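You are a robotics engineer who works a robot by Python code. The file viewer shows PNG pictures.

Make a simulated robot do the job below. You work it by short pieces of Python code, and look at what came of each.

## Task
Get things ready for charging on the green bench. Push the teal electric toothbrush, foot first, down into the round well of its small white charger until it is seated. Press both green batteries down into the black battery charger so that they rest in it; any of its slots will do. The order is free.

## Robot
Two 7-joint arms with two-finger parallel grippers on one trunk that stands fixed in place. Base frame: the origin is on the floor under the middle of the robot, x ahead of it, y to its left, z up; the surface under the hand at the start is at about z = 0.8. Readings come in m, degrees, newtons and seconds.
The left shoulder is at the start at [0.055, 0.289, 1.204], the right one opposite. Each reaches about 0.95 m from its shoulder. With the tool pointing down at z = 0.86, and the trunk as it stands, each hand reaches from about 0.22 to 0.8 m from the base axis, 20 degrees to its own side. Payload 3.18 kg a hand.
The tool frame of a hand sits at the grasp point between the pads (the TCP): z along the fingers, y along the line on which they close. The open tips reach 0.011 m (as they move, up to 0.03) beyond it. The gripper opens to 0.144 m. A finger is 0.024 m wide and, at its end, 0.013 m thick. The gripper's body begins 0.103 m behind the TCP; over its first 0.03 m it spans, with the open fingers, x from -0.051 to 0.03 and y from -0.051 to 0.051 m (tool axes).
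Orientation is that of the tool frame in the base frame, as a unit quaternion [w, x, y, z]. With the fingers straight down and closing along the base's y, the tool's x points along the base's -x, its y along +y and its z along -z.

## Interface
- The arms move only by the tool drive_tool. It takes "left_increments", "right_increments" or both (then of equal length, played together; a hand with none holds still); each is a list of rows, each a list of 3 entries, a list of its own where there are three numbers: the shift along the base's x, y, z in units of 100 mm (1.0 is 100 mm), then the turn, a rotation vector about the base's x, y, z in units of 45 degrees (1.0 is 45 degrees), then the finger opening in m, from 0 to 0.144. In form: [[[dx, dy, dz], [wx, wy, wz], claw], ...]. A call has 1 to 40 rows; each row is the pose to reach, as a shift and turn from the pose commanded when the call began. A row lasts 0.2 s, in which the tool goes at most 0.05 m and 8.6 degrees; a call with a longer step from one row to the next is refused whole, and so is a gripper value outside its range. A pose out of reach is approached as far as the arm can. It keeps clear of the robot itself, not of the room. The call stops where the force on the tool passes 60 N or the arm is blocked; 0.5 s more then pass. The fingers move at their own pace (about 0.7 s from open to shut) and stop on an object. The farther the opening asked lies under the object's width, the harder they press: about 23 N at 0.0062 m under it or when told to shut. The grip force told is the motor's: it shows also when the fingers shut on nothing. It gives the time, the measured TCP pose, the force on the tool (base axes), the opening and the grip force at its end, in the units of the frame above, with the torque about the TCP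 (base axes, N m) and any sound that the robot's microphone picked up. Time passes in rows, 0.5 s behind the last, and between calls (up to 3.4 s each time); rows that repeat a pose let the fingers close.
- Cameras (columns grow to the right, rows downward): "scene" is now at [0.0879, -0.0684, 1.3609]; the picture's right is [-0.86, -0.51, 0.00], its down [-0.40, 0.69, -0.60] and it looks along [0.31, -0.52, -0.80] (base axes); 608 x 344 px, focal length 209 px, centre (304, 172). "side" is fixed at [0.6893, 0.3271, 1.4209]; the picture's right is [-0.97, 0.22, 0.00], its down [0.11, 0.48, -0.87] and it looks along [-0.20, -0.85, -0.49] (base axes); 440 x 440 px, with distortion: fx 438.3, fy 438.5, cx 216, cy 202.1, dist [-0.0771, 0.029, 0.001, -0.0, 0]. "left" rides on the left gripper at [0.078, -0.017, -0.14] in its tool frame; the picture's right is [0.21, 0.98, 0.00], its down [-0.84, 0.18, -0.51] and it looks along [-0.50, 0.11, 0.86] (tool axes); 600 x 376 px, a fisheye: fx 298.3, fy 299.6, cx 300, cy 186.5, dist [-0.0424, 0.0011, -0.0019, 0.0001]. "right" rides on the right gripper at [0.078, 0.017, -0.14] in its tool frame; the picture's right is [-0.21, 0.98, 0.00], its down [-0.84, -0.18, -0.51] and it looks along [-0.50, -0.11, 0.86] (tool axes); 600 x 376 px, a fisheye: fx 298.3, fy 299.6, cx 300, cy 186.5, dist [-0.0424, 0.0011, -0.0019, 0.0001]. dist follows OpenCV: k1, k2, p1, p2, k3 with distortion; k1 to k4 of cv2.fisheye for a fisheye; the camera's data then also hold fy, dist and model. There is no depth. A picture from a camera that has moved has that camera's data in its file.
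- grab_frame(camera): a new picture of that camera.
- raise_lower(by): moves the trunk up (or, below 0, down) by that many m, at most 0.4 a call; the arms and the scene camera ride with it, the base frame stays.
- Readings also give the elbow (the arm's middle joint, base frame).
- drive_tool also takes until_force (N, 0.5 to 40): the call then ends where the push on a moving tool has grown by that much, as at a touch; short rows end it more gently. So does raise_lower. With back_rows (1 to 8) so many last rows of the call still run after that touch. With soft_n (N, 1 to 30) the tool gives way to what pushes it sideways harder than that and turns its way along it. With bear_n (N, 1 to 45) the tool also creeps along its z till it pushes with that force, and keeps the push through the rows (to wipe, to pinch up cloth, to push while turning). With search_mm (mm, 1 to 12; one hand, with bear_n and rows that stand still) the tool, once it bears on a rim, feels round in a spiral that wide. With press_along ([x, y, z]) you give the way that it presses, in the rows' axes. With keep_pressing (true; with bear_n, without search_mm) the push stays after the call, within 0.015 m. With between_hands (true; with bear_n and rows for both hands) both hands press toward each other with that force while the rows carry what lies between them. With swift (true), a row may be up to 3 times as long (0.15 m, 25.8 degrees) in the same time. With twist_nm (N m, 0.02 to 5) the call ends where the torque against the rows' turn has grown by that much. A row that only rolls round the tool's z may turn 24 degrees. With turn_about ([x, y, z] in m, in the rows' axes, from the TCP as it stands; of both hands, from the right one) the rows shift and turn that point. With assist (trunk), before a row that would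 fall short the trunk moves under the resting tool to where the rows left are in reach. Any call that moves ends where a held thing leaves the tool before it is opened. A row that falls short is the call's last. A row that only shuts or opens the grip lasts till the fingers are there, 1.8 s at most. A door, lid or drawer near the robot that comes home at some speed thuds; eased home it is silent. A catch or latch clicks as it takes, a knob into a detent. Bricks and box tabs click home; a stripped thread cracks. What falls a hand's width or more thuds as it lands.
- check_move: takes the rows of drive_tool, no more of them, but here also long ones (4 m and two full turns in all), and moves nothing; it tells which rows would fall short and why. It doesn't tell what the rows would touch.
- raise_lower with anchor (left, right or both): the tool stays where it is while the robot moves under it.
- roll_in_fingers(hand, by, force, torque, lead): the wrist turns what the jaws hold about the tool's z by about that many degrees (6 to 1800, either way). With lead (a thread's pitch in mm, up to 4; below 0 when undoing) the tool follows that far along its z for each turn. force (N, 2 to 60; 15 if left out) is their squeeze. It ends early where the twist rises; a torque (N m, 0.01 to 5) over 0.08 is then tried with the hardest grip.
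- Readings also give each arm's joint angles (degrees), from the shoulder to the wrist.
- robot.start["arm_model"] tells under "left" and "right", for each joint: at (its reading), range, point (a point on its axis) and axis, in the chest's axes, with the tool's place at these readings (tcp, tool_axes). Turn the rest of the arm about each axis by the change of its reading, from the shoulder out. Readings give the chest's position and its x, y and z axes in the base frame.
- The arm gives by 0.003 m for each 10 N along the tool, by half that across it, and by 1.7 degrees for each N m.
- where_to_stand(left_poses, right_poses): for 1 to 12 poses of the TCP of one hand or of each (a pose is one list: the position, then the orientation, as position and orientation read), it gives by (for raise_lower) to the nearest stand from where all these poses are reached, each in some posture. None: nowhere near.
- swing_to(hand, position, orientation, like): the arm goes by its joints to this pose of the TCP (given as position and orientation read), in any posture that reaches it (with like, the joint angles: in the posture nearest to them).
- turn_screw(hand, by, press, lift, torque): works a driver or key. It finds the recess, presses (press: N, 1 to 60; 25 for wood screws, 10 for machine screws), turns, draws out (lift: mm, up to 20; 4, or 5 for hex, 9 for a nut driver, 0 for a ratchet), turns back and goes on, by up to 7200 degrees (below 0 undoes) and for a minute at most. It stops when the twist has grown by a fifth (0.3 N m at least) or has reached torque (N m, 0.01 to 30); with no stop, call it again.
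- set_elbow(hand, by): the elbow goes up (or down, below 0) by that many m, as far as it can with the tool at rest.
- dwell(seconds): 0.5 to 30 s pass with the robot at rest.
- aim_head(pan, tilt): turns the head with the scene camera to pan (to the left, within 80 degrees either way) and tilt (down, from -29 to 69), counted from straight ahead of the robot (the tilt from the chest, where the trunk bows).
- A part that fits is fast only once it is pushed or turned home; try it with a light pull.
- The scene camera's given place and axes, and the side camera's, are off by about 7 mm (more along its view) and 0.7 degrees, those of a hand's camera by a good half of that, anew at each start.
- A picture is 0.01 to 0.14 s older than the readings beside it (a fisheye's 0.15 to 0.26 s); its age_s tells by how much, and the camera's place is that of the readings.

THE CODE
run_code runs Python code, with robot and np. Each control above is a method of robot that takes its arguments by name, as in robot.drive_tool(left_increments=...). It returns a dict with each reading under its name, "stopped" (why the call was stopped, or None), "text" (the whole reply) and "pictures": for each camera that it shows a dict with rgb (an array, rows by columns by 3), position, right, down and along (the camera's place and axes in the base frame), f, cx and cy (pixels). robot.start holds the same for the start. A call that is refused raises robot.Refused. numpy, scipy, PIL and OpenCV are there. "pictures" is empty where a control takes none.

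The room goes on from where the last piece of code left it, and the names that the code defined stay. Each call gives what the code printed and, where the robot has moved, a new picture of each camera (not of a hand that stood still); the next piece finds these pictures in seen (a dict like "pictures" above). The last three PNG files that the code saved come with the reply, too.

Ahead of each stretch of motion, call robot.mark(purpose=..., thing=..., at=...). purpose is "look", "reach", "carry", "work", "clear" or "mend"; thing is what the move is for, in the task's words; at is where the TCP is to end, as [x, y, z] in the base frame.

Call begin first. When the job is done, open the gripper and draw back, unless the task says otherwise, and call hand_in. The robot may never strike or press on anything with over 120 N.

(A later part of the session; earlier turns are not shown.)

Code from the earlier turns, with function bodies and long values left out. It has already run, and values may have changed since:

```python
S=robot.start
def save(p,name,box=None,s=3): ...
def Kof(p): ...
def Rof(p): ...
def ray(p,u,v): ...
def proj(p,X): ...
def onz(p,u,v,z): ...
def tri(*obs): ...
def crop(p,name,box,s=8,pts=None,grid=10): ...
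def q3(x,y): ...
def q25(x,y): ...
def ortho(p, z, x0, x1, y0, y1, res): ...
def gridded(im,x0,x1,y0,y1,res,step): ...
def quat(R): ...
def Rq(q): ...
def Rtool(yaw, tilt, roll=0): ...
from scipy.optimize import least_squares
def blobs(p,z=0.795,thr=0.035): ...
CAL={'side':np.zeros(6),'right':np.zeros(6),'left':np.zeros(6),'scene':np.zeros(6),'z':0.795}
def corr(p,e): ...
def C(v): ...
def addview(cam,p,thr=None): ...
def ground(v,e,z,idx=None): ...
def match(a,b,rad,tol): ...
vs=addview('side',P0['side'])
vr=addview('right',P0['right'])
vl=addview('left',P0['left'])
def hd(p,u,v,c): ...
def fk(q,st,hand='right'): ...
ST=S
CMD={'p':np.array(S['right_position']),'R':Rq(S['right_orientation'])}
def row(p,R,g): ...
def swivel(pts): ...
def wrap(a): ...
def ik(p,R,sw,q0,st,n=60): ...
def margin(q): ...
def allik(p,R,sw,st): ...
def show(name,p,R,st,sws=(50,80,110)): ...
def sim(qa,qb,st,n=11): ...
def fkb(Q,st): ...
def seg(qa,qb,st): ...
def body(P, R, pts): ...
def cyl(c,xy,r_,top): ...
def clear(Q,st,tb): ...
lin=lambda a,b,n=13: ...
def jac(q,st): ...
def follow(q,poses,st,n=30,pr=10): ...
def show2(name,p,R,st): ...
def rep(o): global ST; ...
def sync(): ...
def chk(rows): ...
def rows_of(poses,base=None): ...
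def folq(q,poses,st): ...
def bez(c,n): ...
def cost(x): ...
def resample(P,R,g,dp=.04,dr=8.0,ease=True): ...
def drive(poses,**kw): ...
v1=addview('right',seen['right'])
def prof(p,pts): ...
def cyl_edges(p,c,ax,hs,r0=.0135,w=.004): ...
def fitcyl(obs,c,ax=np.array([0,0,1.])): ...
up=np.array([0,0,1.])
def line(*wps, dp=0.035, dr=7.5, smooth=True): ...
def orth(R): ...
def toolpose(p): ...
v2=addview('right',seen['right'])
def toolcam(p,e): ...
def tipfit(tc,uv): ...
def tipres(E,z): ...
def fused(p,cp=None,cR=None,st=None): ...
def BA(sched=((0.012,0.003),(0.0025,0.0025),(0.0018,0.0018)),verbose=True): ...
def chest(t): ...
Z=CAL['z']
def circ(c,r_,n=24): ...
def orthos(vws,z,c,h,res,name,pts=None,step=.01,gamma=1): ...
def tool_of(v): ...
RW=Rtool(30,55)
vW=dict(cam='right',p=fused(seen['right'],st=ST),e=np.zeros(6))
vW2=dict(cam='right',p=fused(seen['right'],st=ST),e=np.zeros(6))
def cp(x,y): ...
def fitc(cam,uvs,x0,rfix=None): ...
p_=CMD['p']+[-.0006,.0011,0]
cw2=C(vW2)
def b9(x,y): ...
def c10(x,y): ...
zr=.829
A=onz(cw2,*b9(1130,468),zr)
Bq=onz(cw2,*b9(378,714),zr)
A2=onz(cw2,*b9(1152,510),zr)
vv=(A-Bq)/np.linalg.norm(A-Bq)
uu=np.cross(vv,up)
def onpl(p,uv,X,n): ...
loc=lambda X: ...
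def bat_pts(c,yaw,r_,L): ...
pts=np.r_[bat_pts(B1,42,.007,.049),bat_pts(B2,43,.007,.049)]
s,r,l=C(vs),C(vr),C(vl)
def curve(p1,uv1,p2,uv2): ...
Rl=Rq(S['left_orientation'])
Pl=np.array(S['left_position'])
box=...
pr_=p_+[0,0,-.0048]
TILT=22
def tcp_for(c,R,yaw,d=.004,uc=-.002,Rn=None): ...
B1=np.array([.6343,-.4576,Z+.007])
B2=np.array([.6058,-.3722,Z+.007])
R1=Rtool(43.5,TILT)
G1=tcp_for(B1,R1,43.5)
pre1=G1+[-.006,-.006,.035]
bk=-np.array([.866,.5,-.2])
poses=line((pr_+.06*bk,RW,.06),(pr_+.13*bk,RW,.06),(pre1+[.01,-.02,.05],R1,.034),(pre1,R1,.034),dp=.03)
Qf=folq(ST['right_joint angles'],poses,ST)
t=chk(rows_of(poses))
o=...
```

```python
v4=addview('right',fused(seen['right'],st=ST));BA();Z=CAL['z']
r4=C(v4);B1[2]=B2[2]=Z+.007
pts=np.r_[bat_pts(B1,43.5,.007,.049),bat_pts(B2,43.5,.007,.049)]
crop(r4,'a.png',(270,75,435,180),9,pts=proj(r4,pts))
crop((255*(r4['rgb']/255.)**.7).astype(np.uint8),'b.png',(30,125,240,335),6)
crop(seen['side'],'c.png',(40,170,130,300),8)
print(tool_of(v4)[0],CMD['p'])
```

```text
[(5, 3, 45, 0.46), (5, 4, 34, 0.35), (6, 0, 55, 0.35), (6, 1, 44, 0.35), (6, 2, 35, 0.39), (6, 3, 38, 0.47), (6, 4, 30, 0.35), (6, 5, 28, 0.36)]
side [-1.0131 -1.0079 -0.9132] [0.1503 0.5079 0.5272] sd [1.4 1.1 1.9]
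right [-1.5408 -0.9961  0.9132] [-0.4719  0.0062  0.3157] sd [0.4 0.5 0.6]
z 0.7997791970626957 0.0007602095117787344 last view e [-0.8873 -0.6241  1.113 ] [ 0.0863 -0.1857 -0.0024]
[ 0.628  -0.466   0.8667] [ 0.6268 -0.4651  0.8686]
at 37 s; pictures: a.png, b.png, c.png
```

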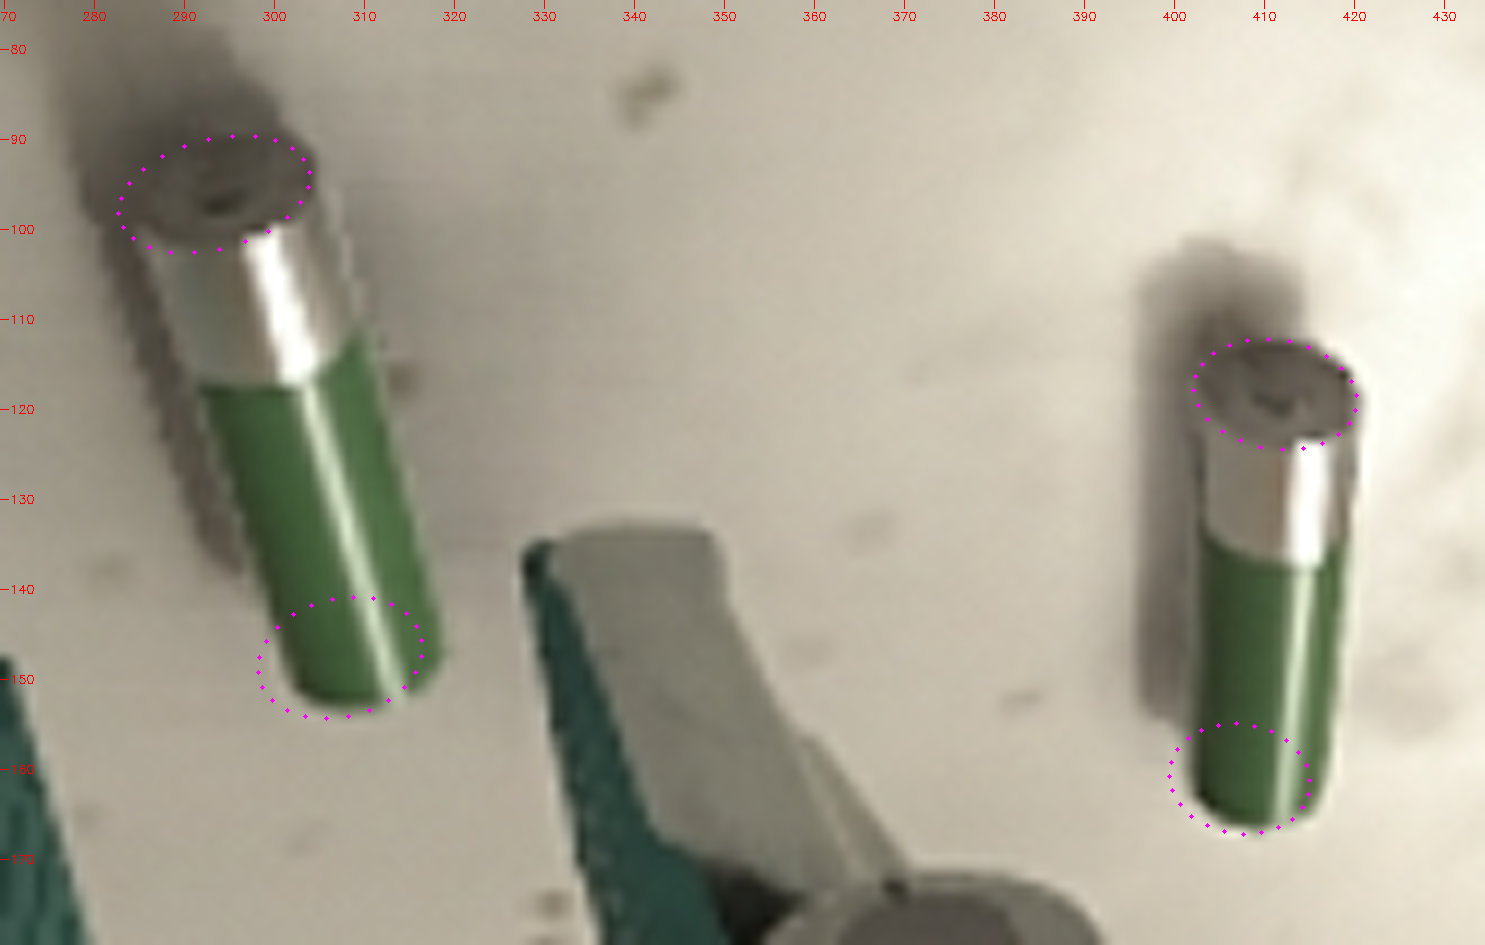

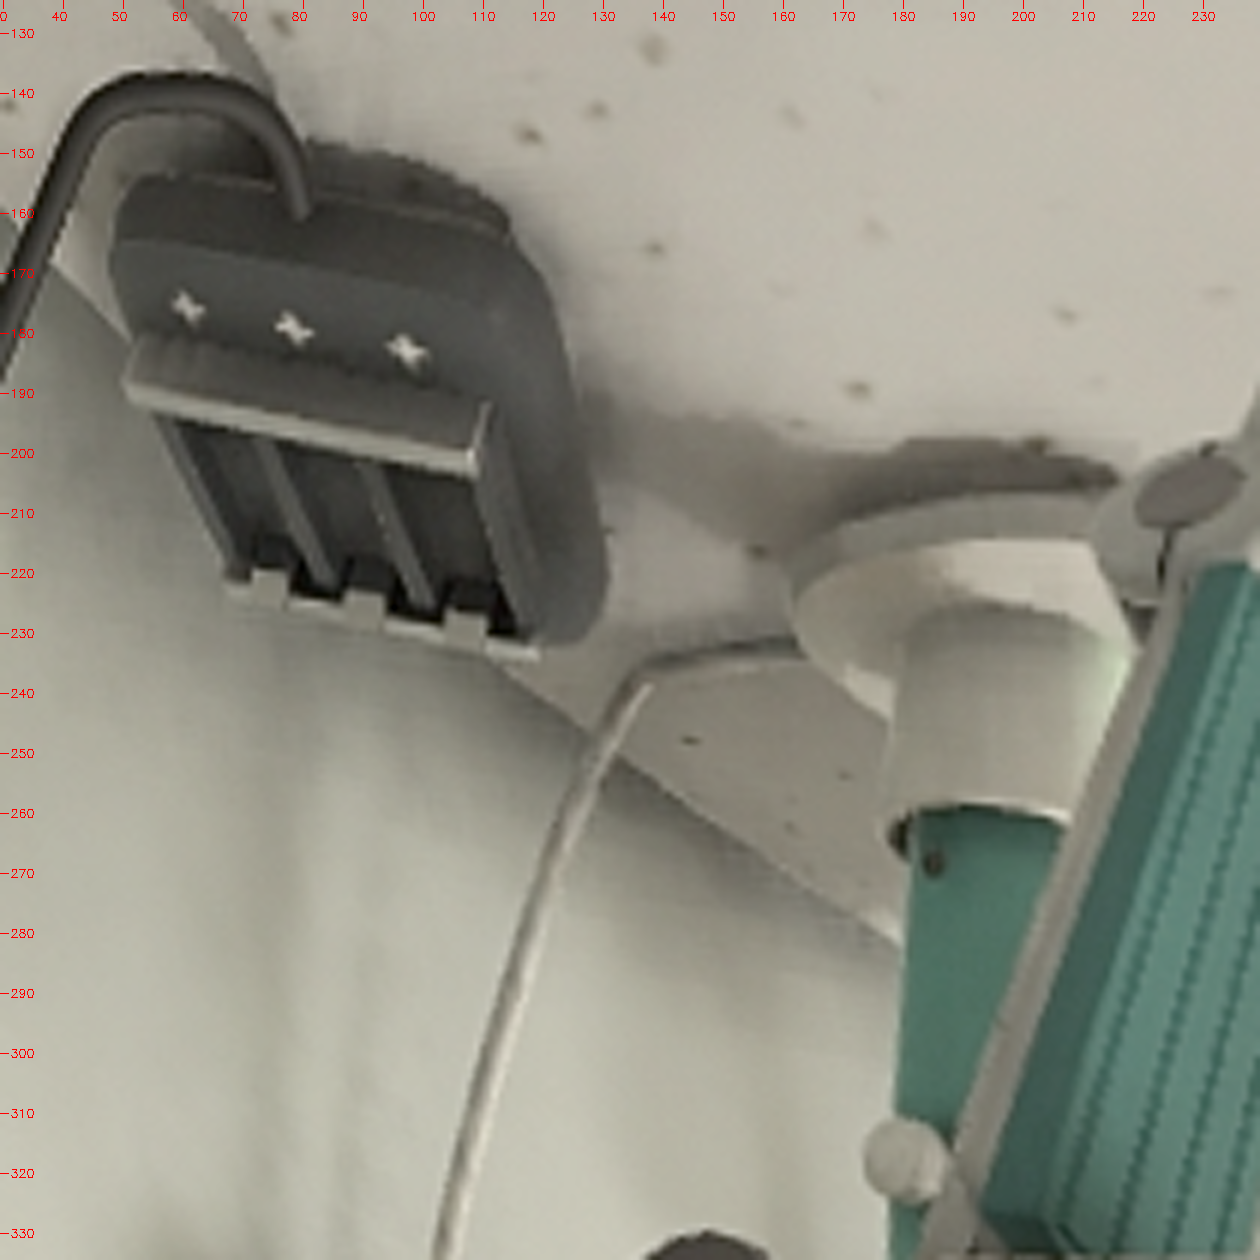

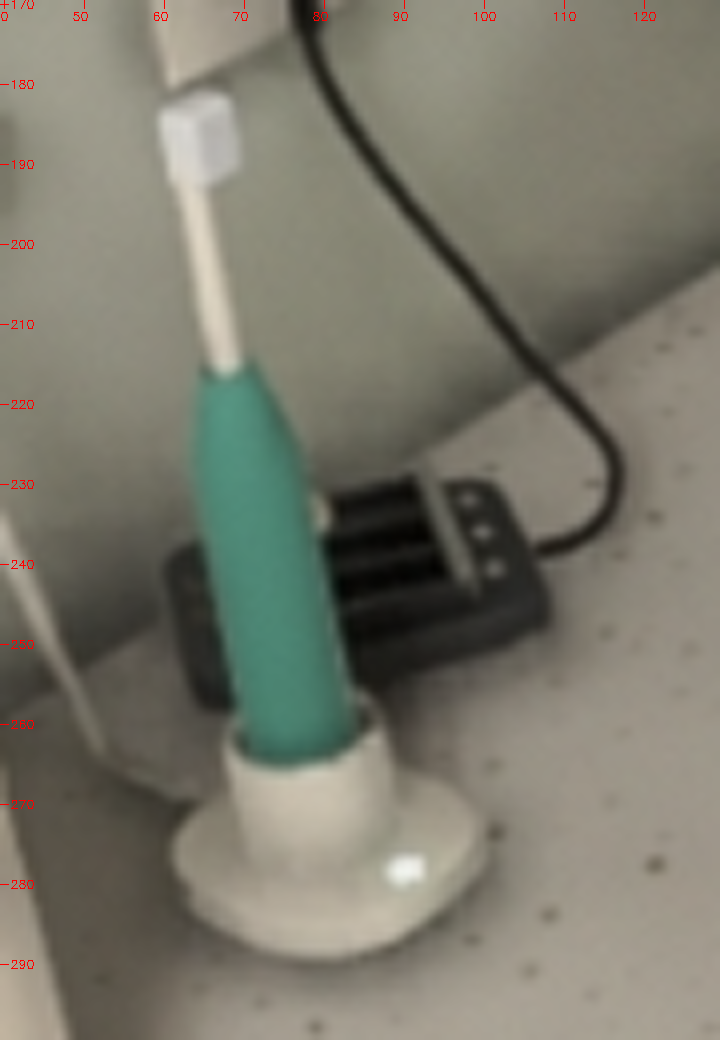

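```python
lat=np.array([-.7071,.7071,0]);fw=np.array([.7071,.7071,0])
B1=B1+.0011*lat-.0005*fw;B2=B2+.0009*lat-.0004*fw
off=CMD['p']-tool_of(v4)[0]
R1=Rtool(45,TILT);G1=tcp_for(B1,R1,45)+off*[1,1,.7];print(G1)
robot.mark(purpose='reach',thing='green battery',at=G1.tolist())
poses=line((G1+[0,0,.012],R1,.034),(G1,R1,.030),dp=.016)
o=drive(poses+[(G1,R1,.03),(G1,R1,.0)])
```

```text
[ 0.6305 -0.4577  0.8365]
stopped: None t 39.1
   right_position [0.6309, -0.4575, 0.8346]
   right_orientation [0.177, -0.377, 0.907, 0.071]
   right_ft_force [-0.2, -0.1, -0.4]
   right_mean force [-0.08, 0.24, -0.14]
   right_torque [0.02, 0.0, 0.01]
   right_gripper_width 0.0141
   right_grasp_force 22.3
   right_joint angles [106.4, 78.5, -58.6, 105.8, -114.1, 101.9, 130.3]
   right_elbow [0.2608, -0.637, 0.9797]
   right joints allow a turn about the tool's z of [40.0, -300.0]
  err mm [ 0.4  0.2 -1.9] deg [-0.21 -0.17  0.09]
at 39 s; pictures: scene, right, side
```

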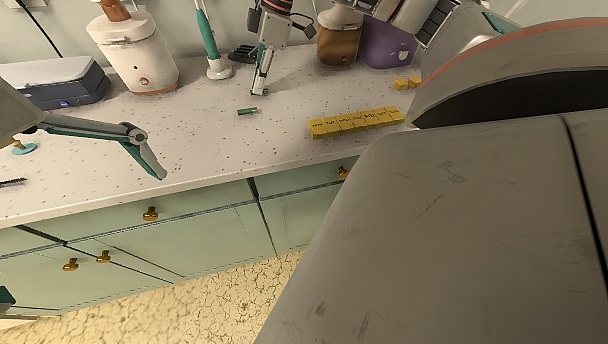

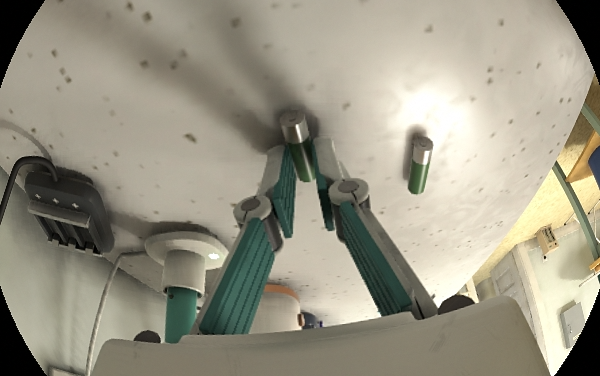

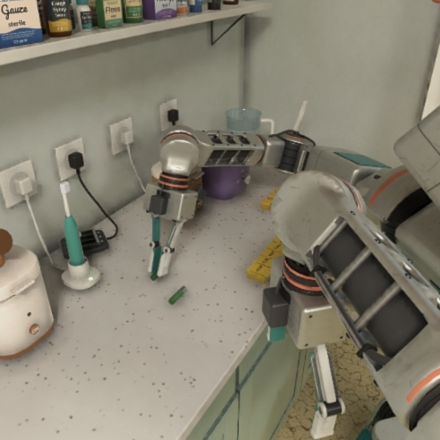

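```python
v5=addview('right',fused(seen['right'],st=ST));BA();Z=CAL['z']
r4,r5=C(v4),C(v5);B1[2]=B2[2]=Z+.007
Pt,Rt=tool_of(v5);print(Pt,CMD['p'])
tips=[Pt+Rt@np.array([x,y,.030]) for x in(-.012,.012) for y in(-.007,.007)]
crop(r5,'a.png',(255,100,350,200),10,pts=proj(r5,np.r_[bat_pts(B1,45,.007,.049),tips]))
gam=lambda p,g=.6:(255*(p['rgb']/255.)**g).astype(np.uint8)
crop(gam(r5),'b.png',(18,165,122,262),12)
crop(gam(r4),'c.png',(42,150,136,242),12)
```

```text
[(6, 5, 28, 0.34), (7, 0, 48, 0.33), (7, 1, 40, 0.38), (7, 2, 29, 0.48), (7, 3, 33, 0.46), (7, 4, 33, 0.5), (7, 5, 21, 0.32), (7, 6, 73, 0.28)]
side [-1.0022 -1.1379 -0.1359] [0.1498 0.515  0.5318] sd [1.4 1.  1.8]
right [-1.4069 -0.8982  0.9836] [-0.4452 -0.0333  0.3099] sd [0.4 0.5 0.6]
z 0.8000986957300645 0.0007066956207882957 last view e [-0.1595  0.096   0.4477] [ 0.1468 -0.1496 -0.0397]
[ 0.6315 -0.4582  0.8351] [ 0.6305 -0.4577  0.8365]
at 39 s; pictures: a.png, b.png, c.png
```

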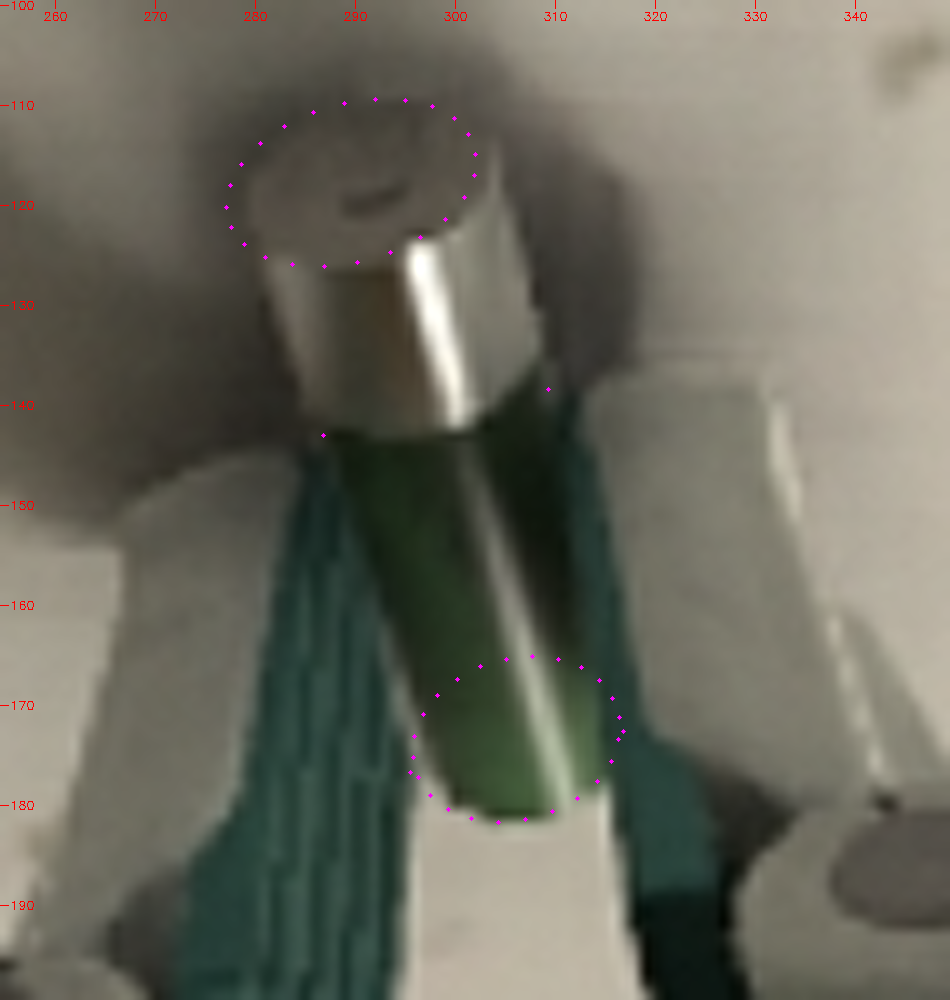

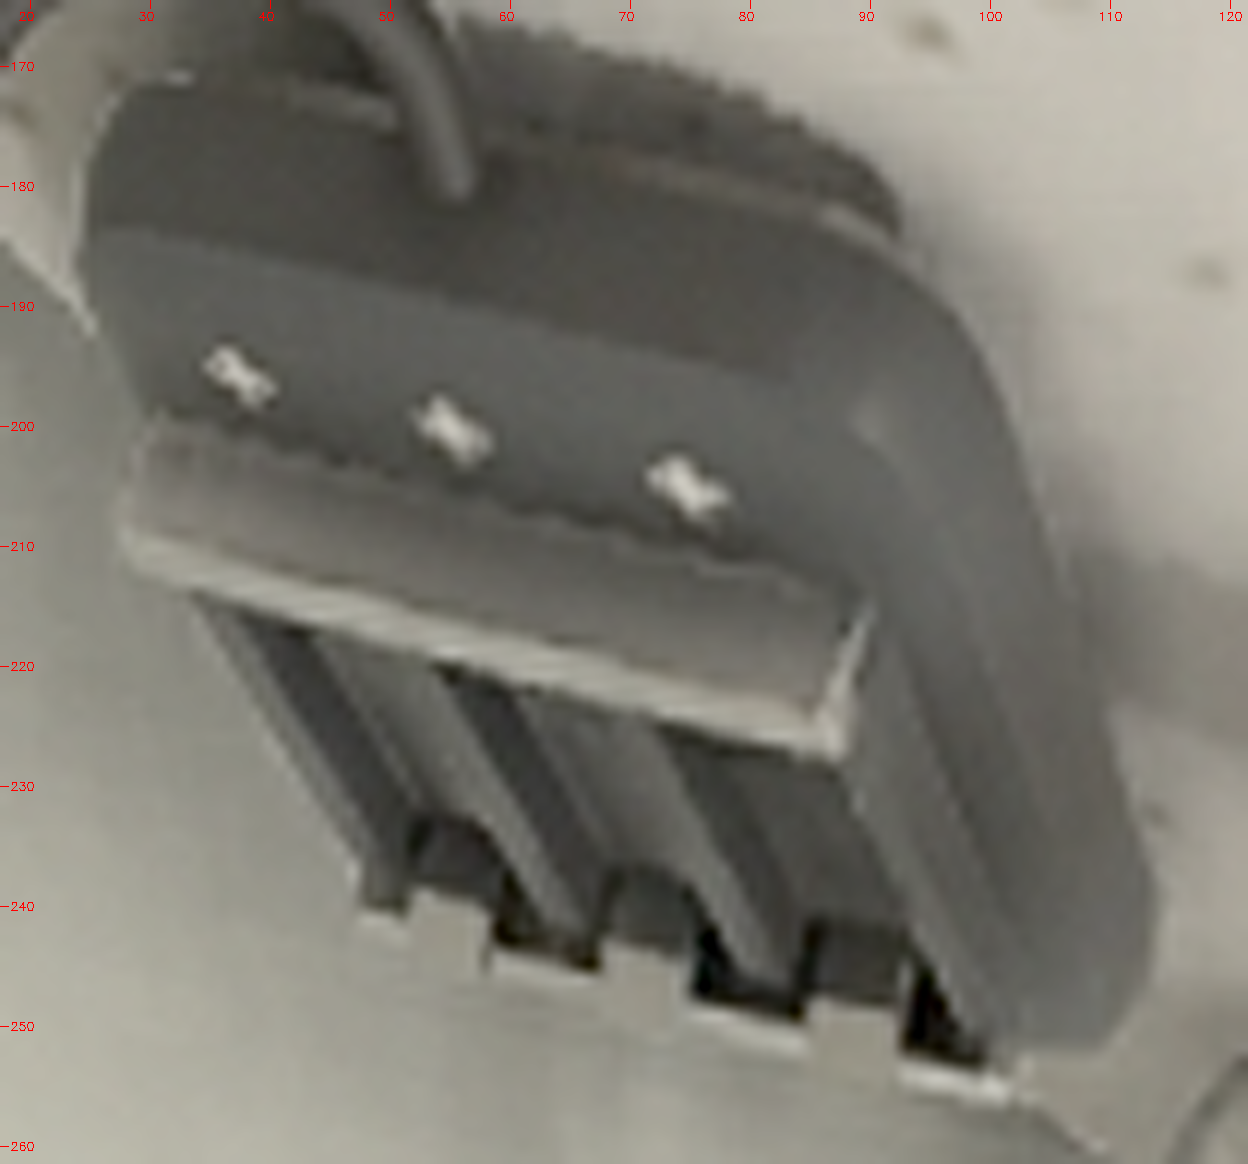

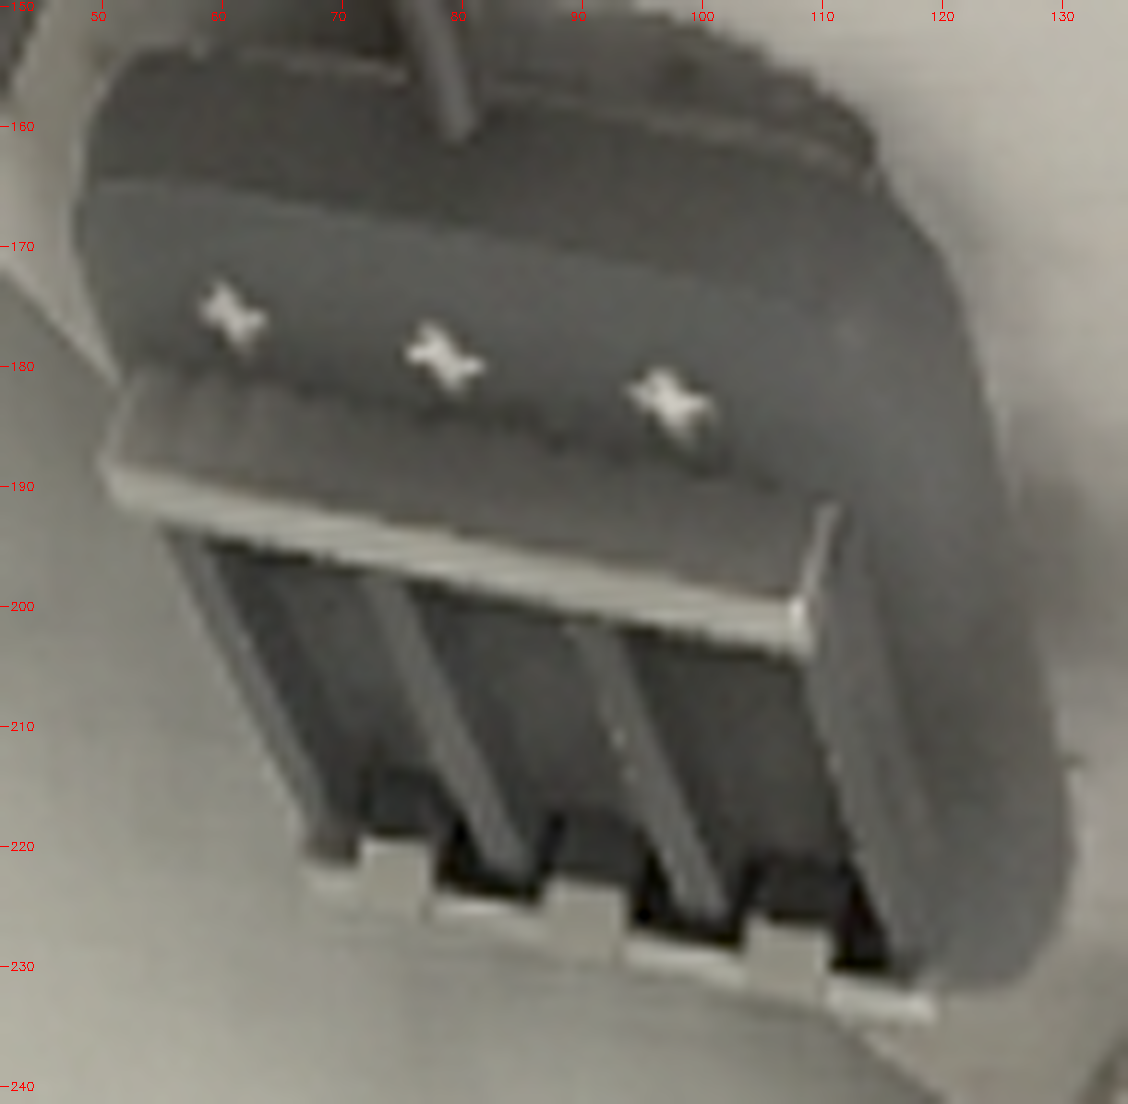

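```python
def mk(ox,oy,s_): return lambda x,y:(ox+(x+.5)/s_-.5,oy+(y+.5)/s_-.5)
f5,f4=mk(18,165,12),mk(42,150,12)
names='x y yaw up p z0 uno uni zr hw ufo ut zt tw zd'.split()
x0=np.array([.825,-.599,.2,-.068,.0212,.82,-.06,-.054,.83,.0335,.005,-.004,.828,.0043,.826])
def cpts(x):
    d=dict(zip(names,x));g=type('o',(),d)
    L={'p1':(g.up,g.p,g.z0),'p2':(g.up,0,g.z0),'p3':(g.up,-g.p,g.z0),'nol':(g.uno,g.hw,g.zr),'nil':(g.uni,g.hw,g.zr),'nor':(g.uno,-g.hw,g.zr),'nir':(g.uni,-g.hw,g.zr),'nb':(g.uno,g.hw,g.z0),
       'fil':(0,g.hw,g.zr),'fol':(g.ufo,g.hw,g.zr),'fir':(0,-g.hw,g.zr),'for':(g.ufo,-g.hw,g.zr),'d1':(0,g.p/2,g.zd),'d2':(0,-g.p/2,g.zd)}
    for k,v in((1,g.p),(2,0),(3,-g.p)): L['t%dl'%k]=(g.ut,v+g.tw,g.zt);L['t%dr'%k]=(g.ut,v-g.tw,g.zt)
    c_,s_=np.cos(g.yaw),np.sin(g.yaw)
    return {k:np.array([g.x+c_*u-s_*v,g.y+s_*u+c_*v,z]) for k,(u,v,z) in L.items()}
OB=[(v5,{k:f5(*a) for k,a in dict(p3=(240,377),p2=(453,428),p1=(687,487),nol=(838,716),nil=(848,760),nor=(118,530),nir=(135,574),nb=(868,598),fil=(992,1068),fol=(1018,1102),fir=(355,905),t1l=(900,1008),t1r=(806,994),t2l=(692,953),t2r=(602,940),t3l=(493,899),t3r=(407,886),d1=(778,985),d2=(570,932)).items()}),
(v4,{k:f4(*a) for k,a in dict(p3=(233,315),p2=(444,358),p1=(670,402),nol=(805,602),nil=(814,656),nor=(100,458),nir=(118,510),nb=(833,503),fil=(917,985),fol=(938,1022),fir=(298,860),t1l=(832,927),t1r=(745,914),t2l=(630,884),t2r=(542,872),t3l=(437,843),t3r=(358,834),d1=(707,915),d2=(510,872)).items()}),
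(vW2,{k:b9(*a) for k,a in dict(fil=(1132,468),fol=(1152,510),fir=(378,714),t1l=(1007,450),t1r=(900,482),t2l=(752,528),t2r=(655,562),t3l=(524,610),t3r=(433,647),d1=(840,509),d2=(601,595)).items()}),
(vW,{k:c10(*a) for k,a in {'fil':(1018,76),'fol':(1032,123),'fir':(213,330),'for':(240,375),'t1l':(890,52),'t1r':(782,82),'t2l':(620,130),'t2r':(520,165),'t3l':(372,218),'t3r':(280,253)}.items()}),
(vr,dict(p3=(286.8,251),p2=(296.3,248),p1=(306,244.8))),(vs,dict(p3=(98,232),p2=(99.8,236),p1=(101.3,240.5)))]
def fitch():
    n=len(x0)
    def f(x):
        Pp=cpts(x[:n]);res=[]
        for k,(v,ob) in enumerate(OB):
            e=x[n+6*k:n+6*k+6];cam=corr(C(v),e)
            res.append((proj(cam,[Pp[a] for a in ob])-np.array(list(ob.values()))).ravel()/.35);res.append(e/np.r_[[.0008]*3,[.002]*3])
            if v is vW2:
                for xy,(a,b) in [((860,12),('nil','nir')),((65,372),('nil','nir')),((660,0),('nol','nor')),((110,262),('nol','nor'))]:
                    o_,d=ray(cam,*b9(*xy));nn=np.cross(d,Pp[a]-Pp[b]);res.append([(Pp[a]-o_)@nn/np.linalg.norm(nn)/.0002])
        return np.concatenate(res)
    so=least_squares(f,np.r_[x0,np.zeros(6*len(OB))],x_scale=1e-3,loss='soft_l1');sd=np.sqrt(np.diag(np.linalg.inv(so.jac.T@so.jac)))
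    print({k:(round(a*1000,1),round(b*1000,1)) for k,a,b in zip(names,so.x.tolist(),sd.tolist())},np.degrees(so.x[2]),np.std(so.fun))
    return so.x
xc=fitch();CH=dict(zip(names,xc))
crop(gam(vW2['p'],.7),'a.png',(85,35,150,75),22)
```

```text
{'x': (824.3, 1.7), 'y': (-598.3, 0.8), 'yaw': (204.1, 2.8), 'up': (-68.0, 0.6), 'p': (20.9, 0.2), 'z0': (821.5, 1.1), 'uno': (-59.0, 0.6), 'uni': (-52.5, 0.5), 'zr': (830.7, 1.1), 'hw': (33.6, 0.3), 'ufo': (6.0, 0.3), 'ut': (-4.3, 0.3), 'zt': (829.2, 1.1), 'tw': (4.3, 0.1), 'zd': (827.7, 1.1)} 11.695747855606292 0.8399364559815088
at 39 s; pictures: a.png
```

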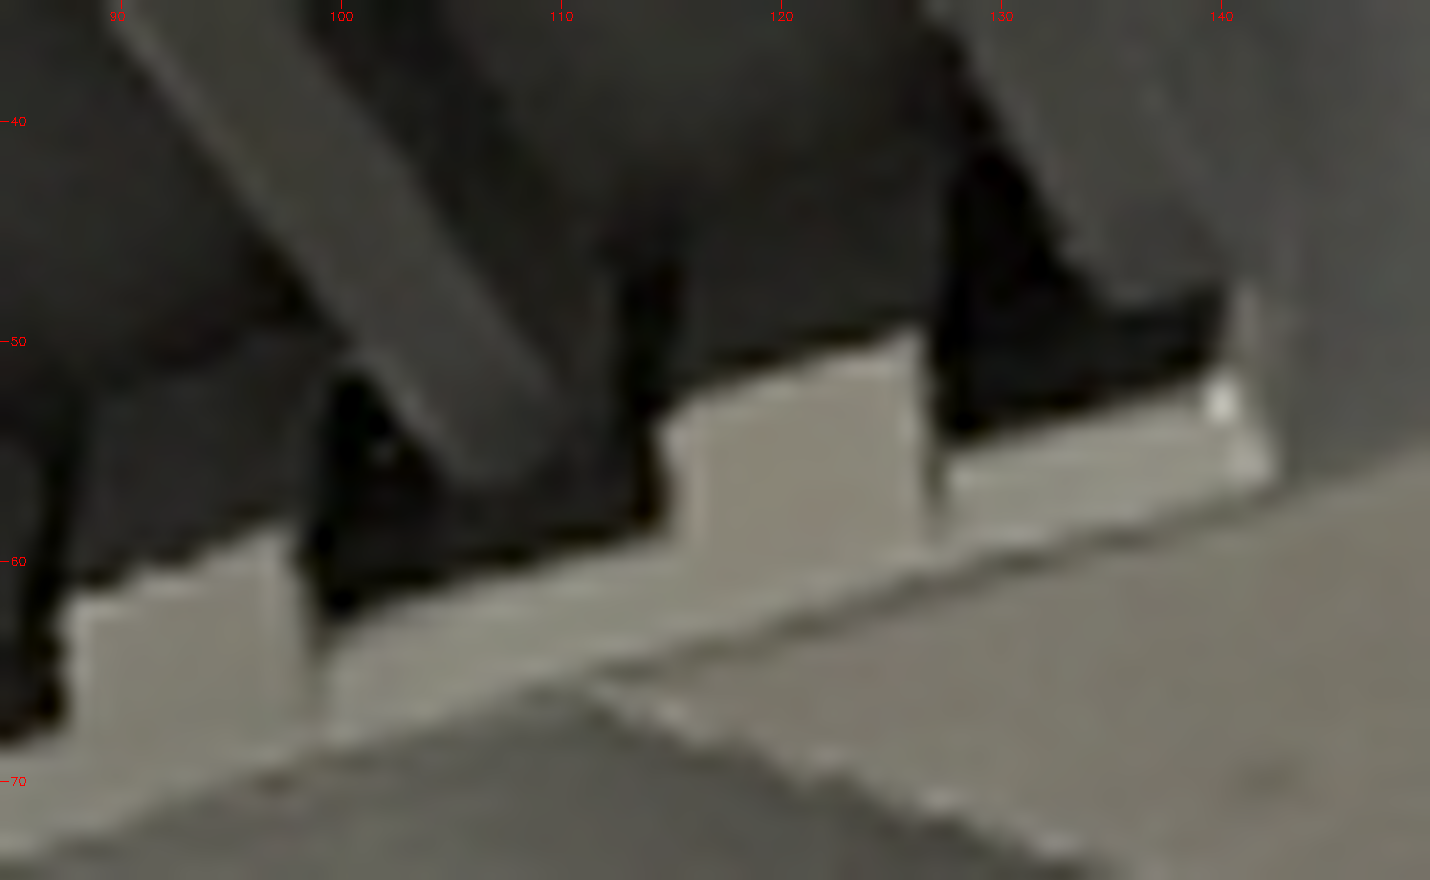

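```python
Pt,Rt=tool_of(v5);BC=Rt.T@(B1+.0006*lat-Pt);print(BC,Rt.T@fw)
YC=np.degrees(CH['yaw']);uu=np.array([np.cos(CH['yaw']),np.sin(CH['yaw']),0]);vv=np.cross(up,uu);OC=np.array([CH['x'],CH['y'],0])
def slotpose(k,ufar,zc,pitch,roll=0,off=np.zeros(3)):
    R=Rtool(YC,TILT-pitch,roll);c=OC+uu*(ufar-.0245)+vv*CH['p']*(2-k)+up*zc
    return c-R@BC+off,R
Ph,Rh=slotpose(1,-.006,.847,6,off=np.array([0,0,.001]));print(Ph)
poses=line((G1+[0,0,.06],R1,0),(Ph+[-.10,-.0,.04],Rh,0),(Ph+[-.01,0,.025],Rh,0),(Ph,Rh,0),dp=.028)
Qf=folq(ST['right_joint angles'],poses,ST);print(Qf[-1],fkb(Qf,ST)[2][-1,3]);t=chk(rows_of(poses));print(t)
robot.mark(purpose='carry',thing='green battery',at=Ph.tolist())
if t.startswith('every'): o=drive(poses)
```

```text
[0.0086 0.0002 0.0268] [-0.9284  0.0008  0.3716]
[ 0.7911 -0.584   0.8761]
[ 124.4189   52.2173  -66.2793   52.8664 -139.8991  116.0543  128.5806] [ 0.4062 -0.5576  1.0093]
every row is in reach
stopped: stopped in row 7 (right hand): the held thing left the tool; the commanded pose is now the measured one t 41.0
   right_position [0.7223, -0.5589, 0.8986]
   right_orientation [0.145, -0.156, 0.977, 0.025]
   right_ft_force [-0.4, 0.4, 0.5]
   right_torque [-0.05, 0.02, 0.03]
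   right_gripper_width 0.0002
   right_grasp_force 18.8
   right_joint angles [121.9, 64.0, -63.2, 75.2, -136.4, 121.4, 130.3]
   right_elbow [0.3442, -0.6043, 1.0006]
   right joints allow a turn about the tool's z of [50.0, -310.0]
   stopped in row 7 (right hand) the held thing left the tool; the commanded pose is now the measured one
  err mm [-68.8  25.1  22.5] deg [ 0.44 -0.83  6.48]
at 41 s; pictures: scene, right, side
```

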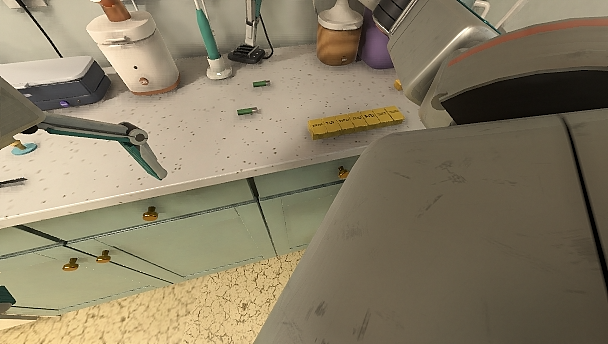

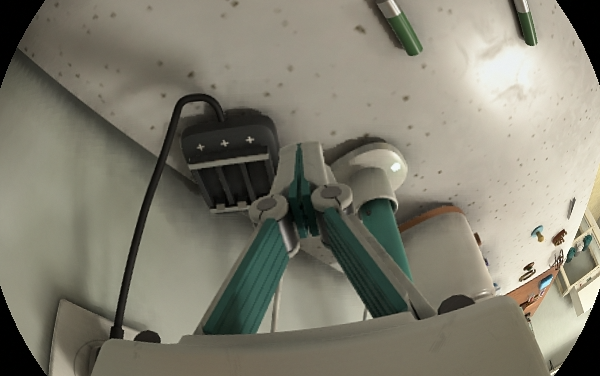

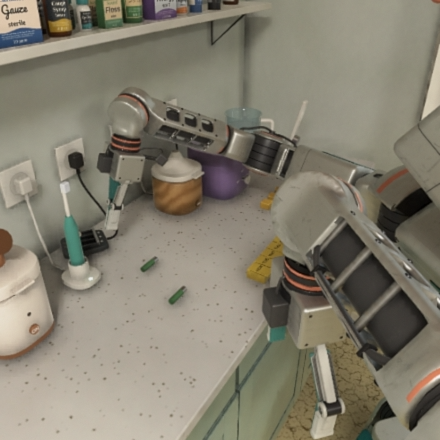

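```python
v6=addview('right',fused(seen['right'],st=ST));BA();Z=CAL['z'];r6=C(v6)
Pt,Rt=tool_of(v6);print(Pt,CMD['p'])
vs2=dict(cam='side',p=seen['side'],e=vs['e'])
orthos([vs2,v6],Z+.007,[.64,-.47],.06,.0002,'a.png',step=.01)
tips=[Pt+Rt@np.array([x,y,z]) for x in(.012,) for y in(-.013,0,.013) for z in (.02,.025,.03)]
crop(gam(r6,.7),'b.png',(175,100,345,230),8,pts=proj(r6,tips+list(cpts(xc).values())))
crop(gam(r6,.7),'c.png',(40,260,190,376),7)
for k in (1,3):
  for t in (6,9,12,15):
    R=Rtool(YC,t,0 if k==1 else 12);c=OC+uu*(-.028)+vv*CH['p']*(2-k)+up*.85
    print(k,t,chk(rows_of([(c-R@BC,R,0)]))[:120])
```

```text
[(8, 0, 77, 0.26), (8, 1, 52, 0.42), (8, 2, 47, 0.4), (8, 3, 57, 0.42), (8, 4, 36, 0.49), (8, 5, 57, 0.33), (8, 6, 49, 0.31), (8, 7, 39, 0.3)]
side [ 0.2652 -0.9416 -0.1653] [0.1526 0.4084 0.4631] sd [1.3 1.  1.7]
right [-1.935  -0.6034  1.4531] [-0.4047  0.1313  0.2793] sd [0.3 0.5 0.5]
z 0.8002292389594394 0.0006791633624124744 last view e [-1.3136 -0.3182 -0.2607] [0.1411 0.3168 0.1207]
[ 0.722  -0.5599  0.8984] [ 0.7223 -0.5589  0.8986]
1 6 every row is in reach
1 9 every row is in reach
1 12 every row is in reach
1 15 every row is in reach
3 6 right hand would fall short: row 1 (row 1: the arm is stretched; short by 0.039 m and 6.0 degrees; no clear posture reac
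3 9 right hand would fall short: row 1 (row 1: the arm is stretched; short by 0.034 m and 4.0 degrees; no clear posture reac
3 12 right hand would fall short: row 1 (row 1: the arm is stretched; short by 0.028 m and 3.0 degrees; no clear posture reac
3 15 right hand would fall short: row 1 (row 1: the arm is stretched; short by 0.021 m and 2.0 degrees; no clear posture reac
at 41 s; pictures: scene, side, a.png, b.png, c.png
```

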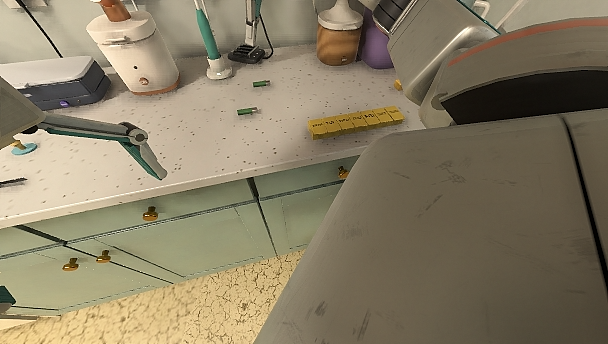

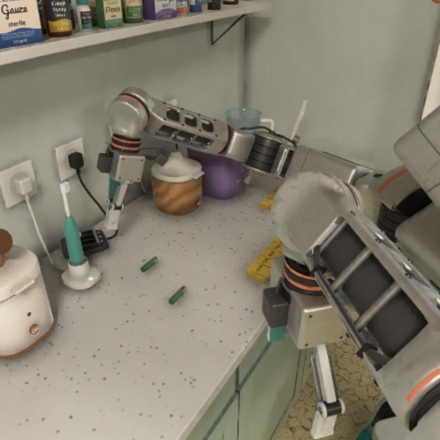

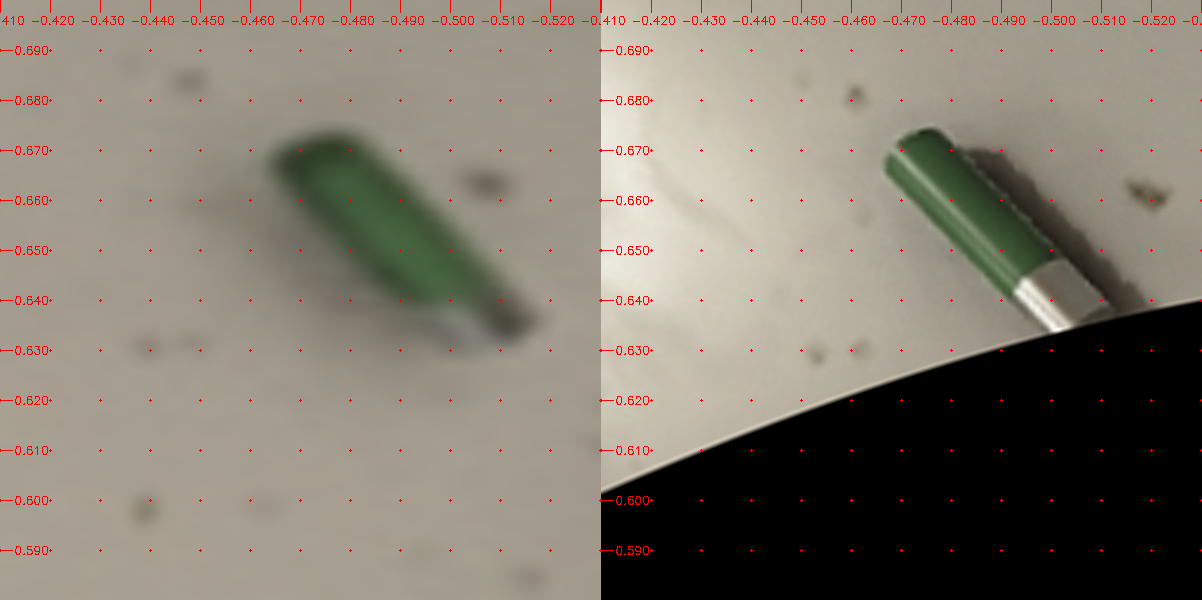

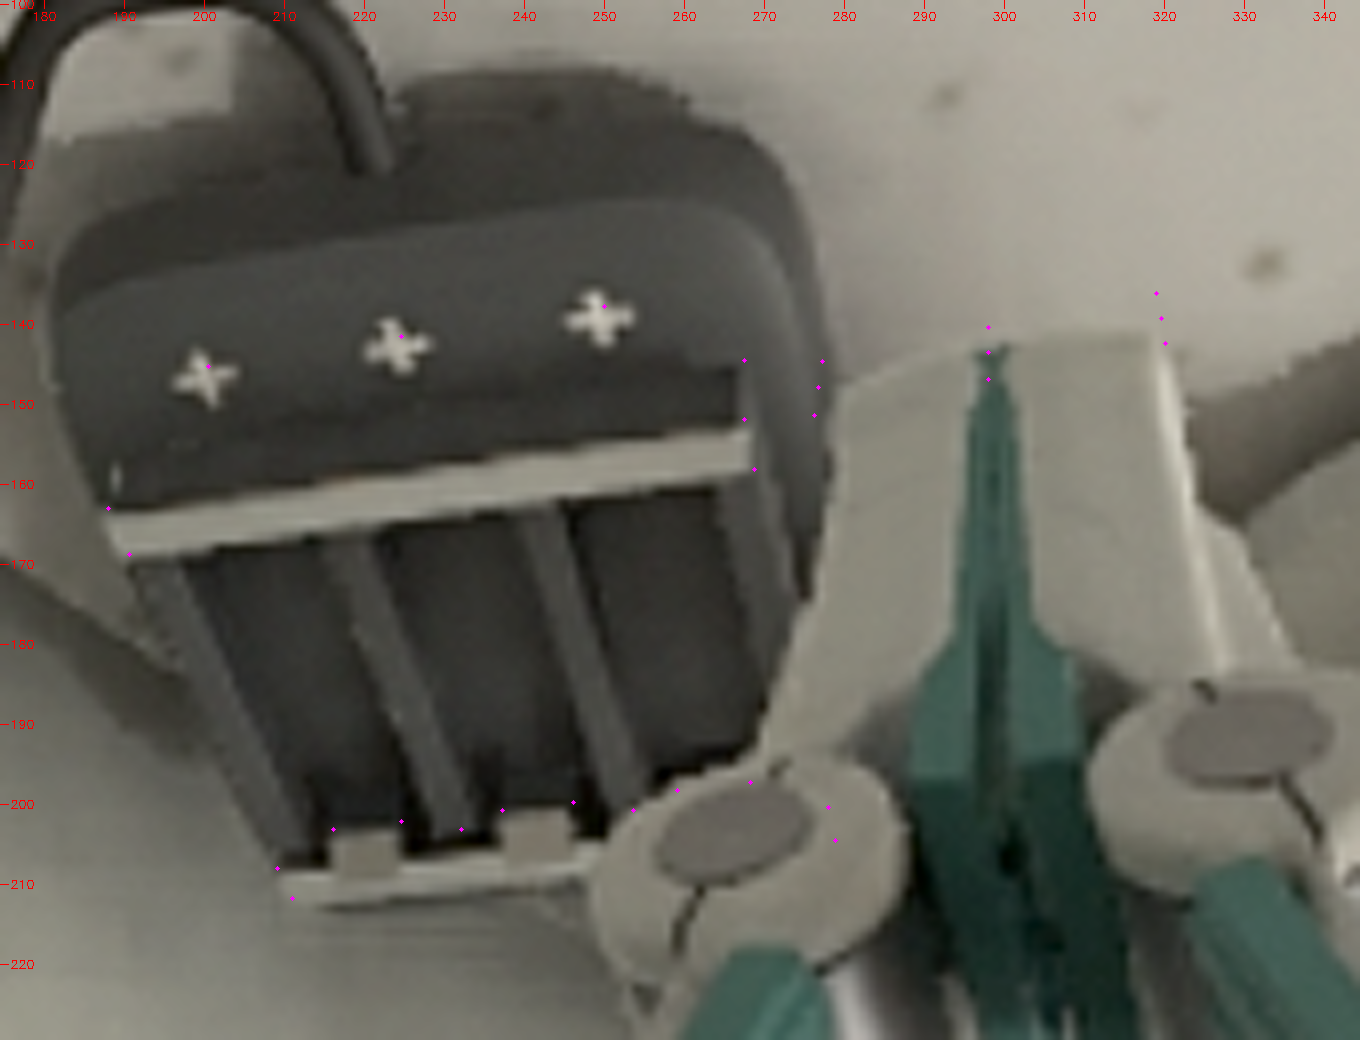

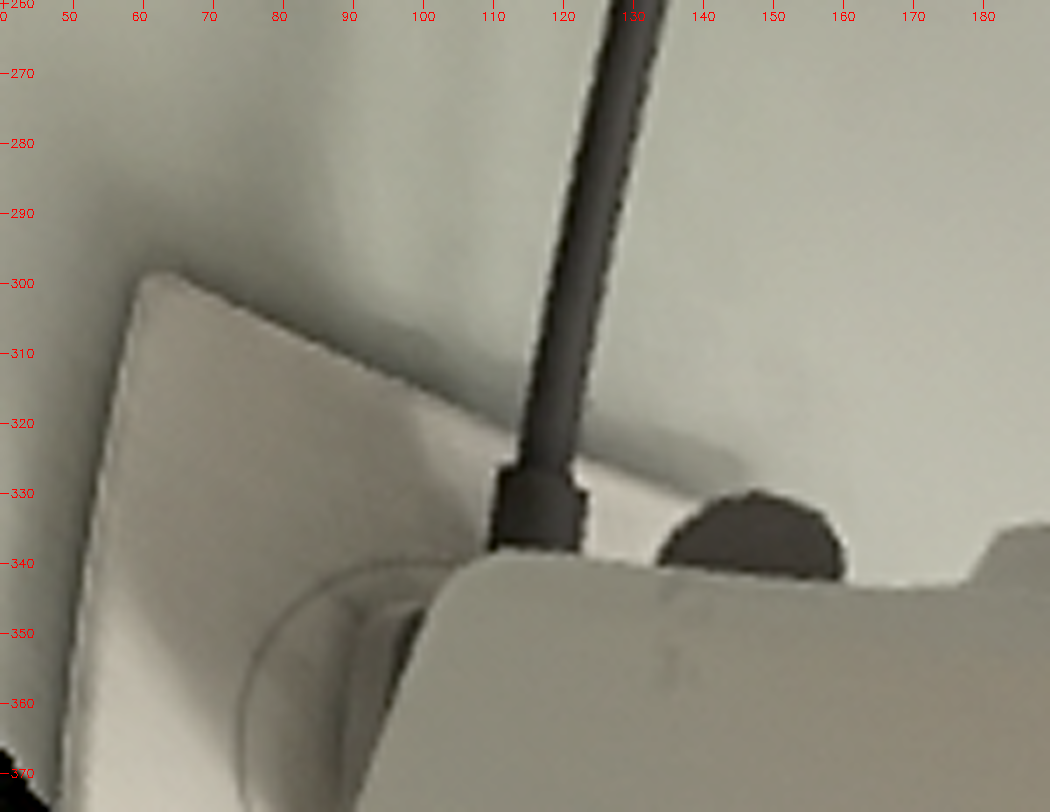

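```python
TILT=12
B1=np.array([.6526,-.490,Z+.007])
def tcp_for(c,R,yaw,d=.006,uc=-.008):
    a=np.array([np.cos(np.radians(yaw)),np.sin(np.radians(yaw)),0])
    return np.array(c)+a*uc-up*d-R@np.array([.012,0,.027])
R1=Rtool(46,TILT);G1=tcp_for(B1,R1,46);pre1=G1+[0,0,.02];print(G1)
CMD['g']=0.012
poses=line((pre1+[0,0,.04],R1,.034),(pre1,R1,.032),dp=.028)
Qf=folq(ST['right_joint angles'],poses,ST);print(Qf[-1]);t=chk(rows_of(poses));print(t)
robot.mark(purpose='mend',thing='green battery',at=G1.tolist())
if t.startswith('every'): o=drive(poses)
```

```text
[ 0.6513 -0.4913  0.8301]
[ 116.5828   70.5731  -65.1481   93.6122 -127.6965  121.0614  116.0255]
every row is in reach
stopped: None t 42.6
   right_position [0.6509, -0.4931, 0.851]
   right_orientation [0.098, -0.389, 0.915, 0.041]
   right_ft_force [0.2, -0.2, 0.0]
   right_torque [0.01, 0.01, 0.03]
   right_gripper_width 0.0326
   right_grasp_force 0.2
   right_joint angles [115.9, 70.8, -64.4, 93.9, -127.6, 121.0, 116.0]
   right_elbow [0.3069, -0.624, 0.9875]
   right joints allow a turn about the tool's z of [80.0, -290.0]
  err mm [-0.4 -1.8  0.9] deg [ 0.09 -0.19  0.06]
at 43 s; pictures: scene, right, side
```

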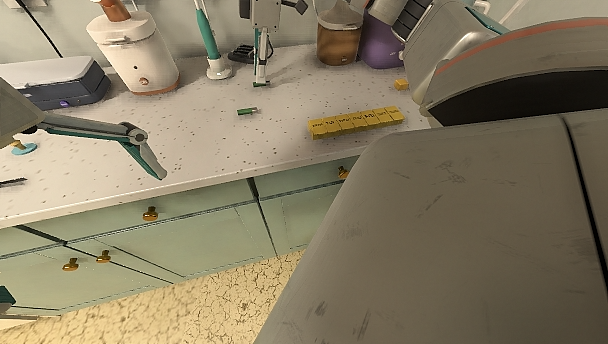

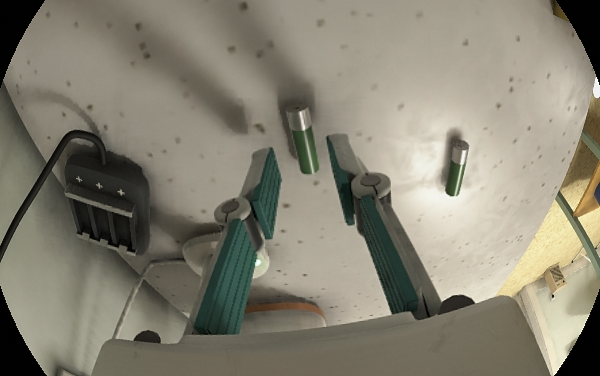

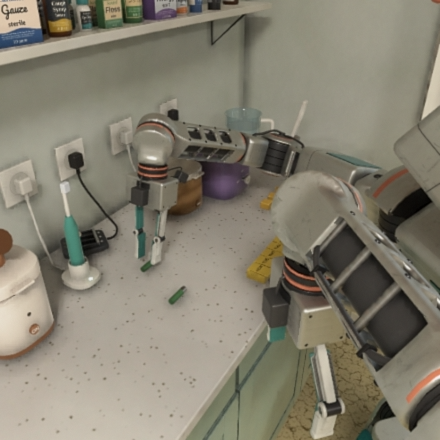

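```python
v7=addview('right',fused(seen['right'],st=ST));BA();Z=CAL['z'];r7=C(v7);B1[2]=B2[2]=Z+.007
Pt,Rt=tool_of(v7);print(Pt,CMD['p'])
tips=[Pt+Rt@np.array([x,y,.0285]) for x in(-.012,.012) for y in(-.018,.018)]
crop(r7,'a.png',(255,95,350,190),10,pts=proj(r7,np.r_[bat_pts(B1,46,.007,.049),tips]))
```

```text
[(9, 1, 56, 0.47), (9, 2, 38, 0.37), (9, 3, 43, 0.43), (9, 4, 36, 0.4), (9, 5, 34, 0.27), (9, 6, 73, 0.31), (9, 7, 69, 0.31), (9, 8, 61, 0.3)]
side [ 0.4511 -0.8515 -0.3948] [0.1445 0.4038 0.4708] sd [1.3 0.9 1.6]
right [-1.7547 -0.7135  1.4753] [-0.4022  0.0719  0.282 ] sd [0.3 0.5 0.5]
z 0.8000056565437417 0.0006496860024441034 last view e [ 0.0569  0.1531 -0.6761] [ 0.0258 -0.3878  0.0312]
[ 0.6515 -0.4932  0.8512] [ 0.6513 -0.4913  0.8501]
at 43 s; pictures: a.png
```

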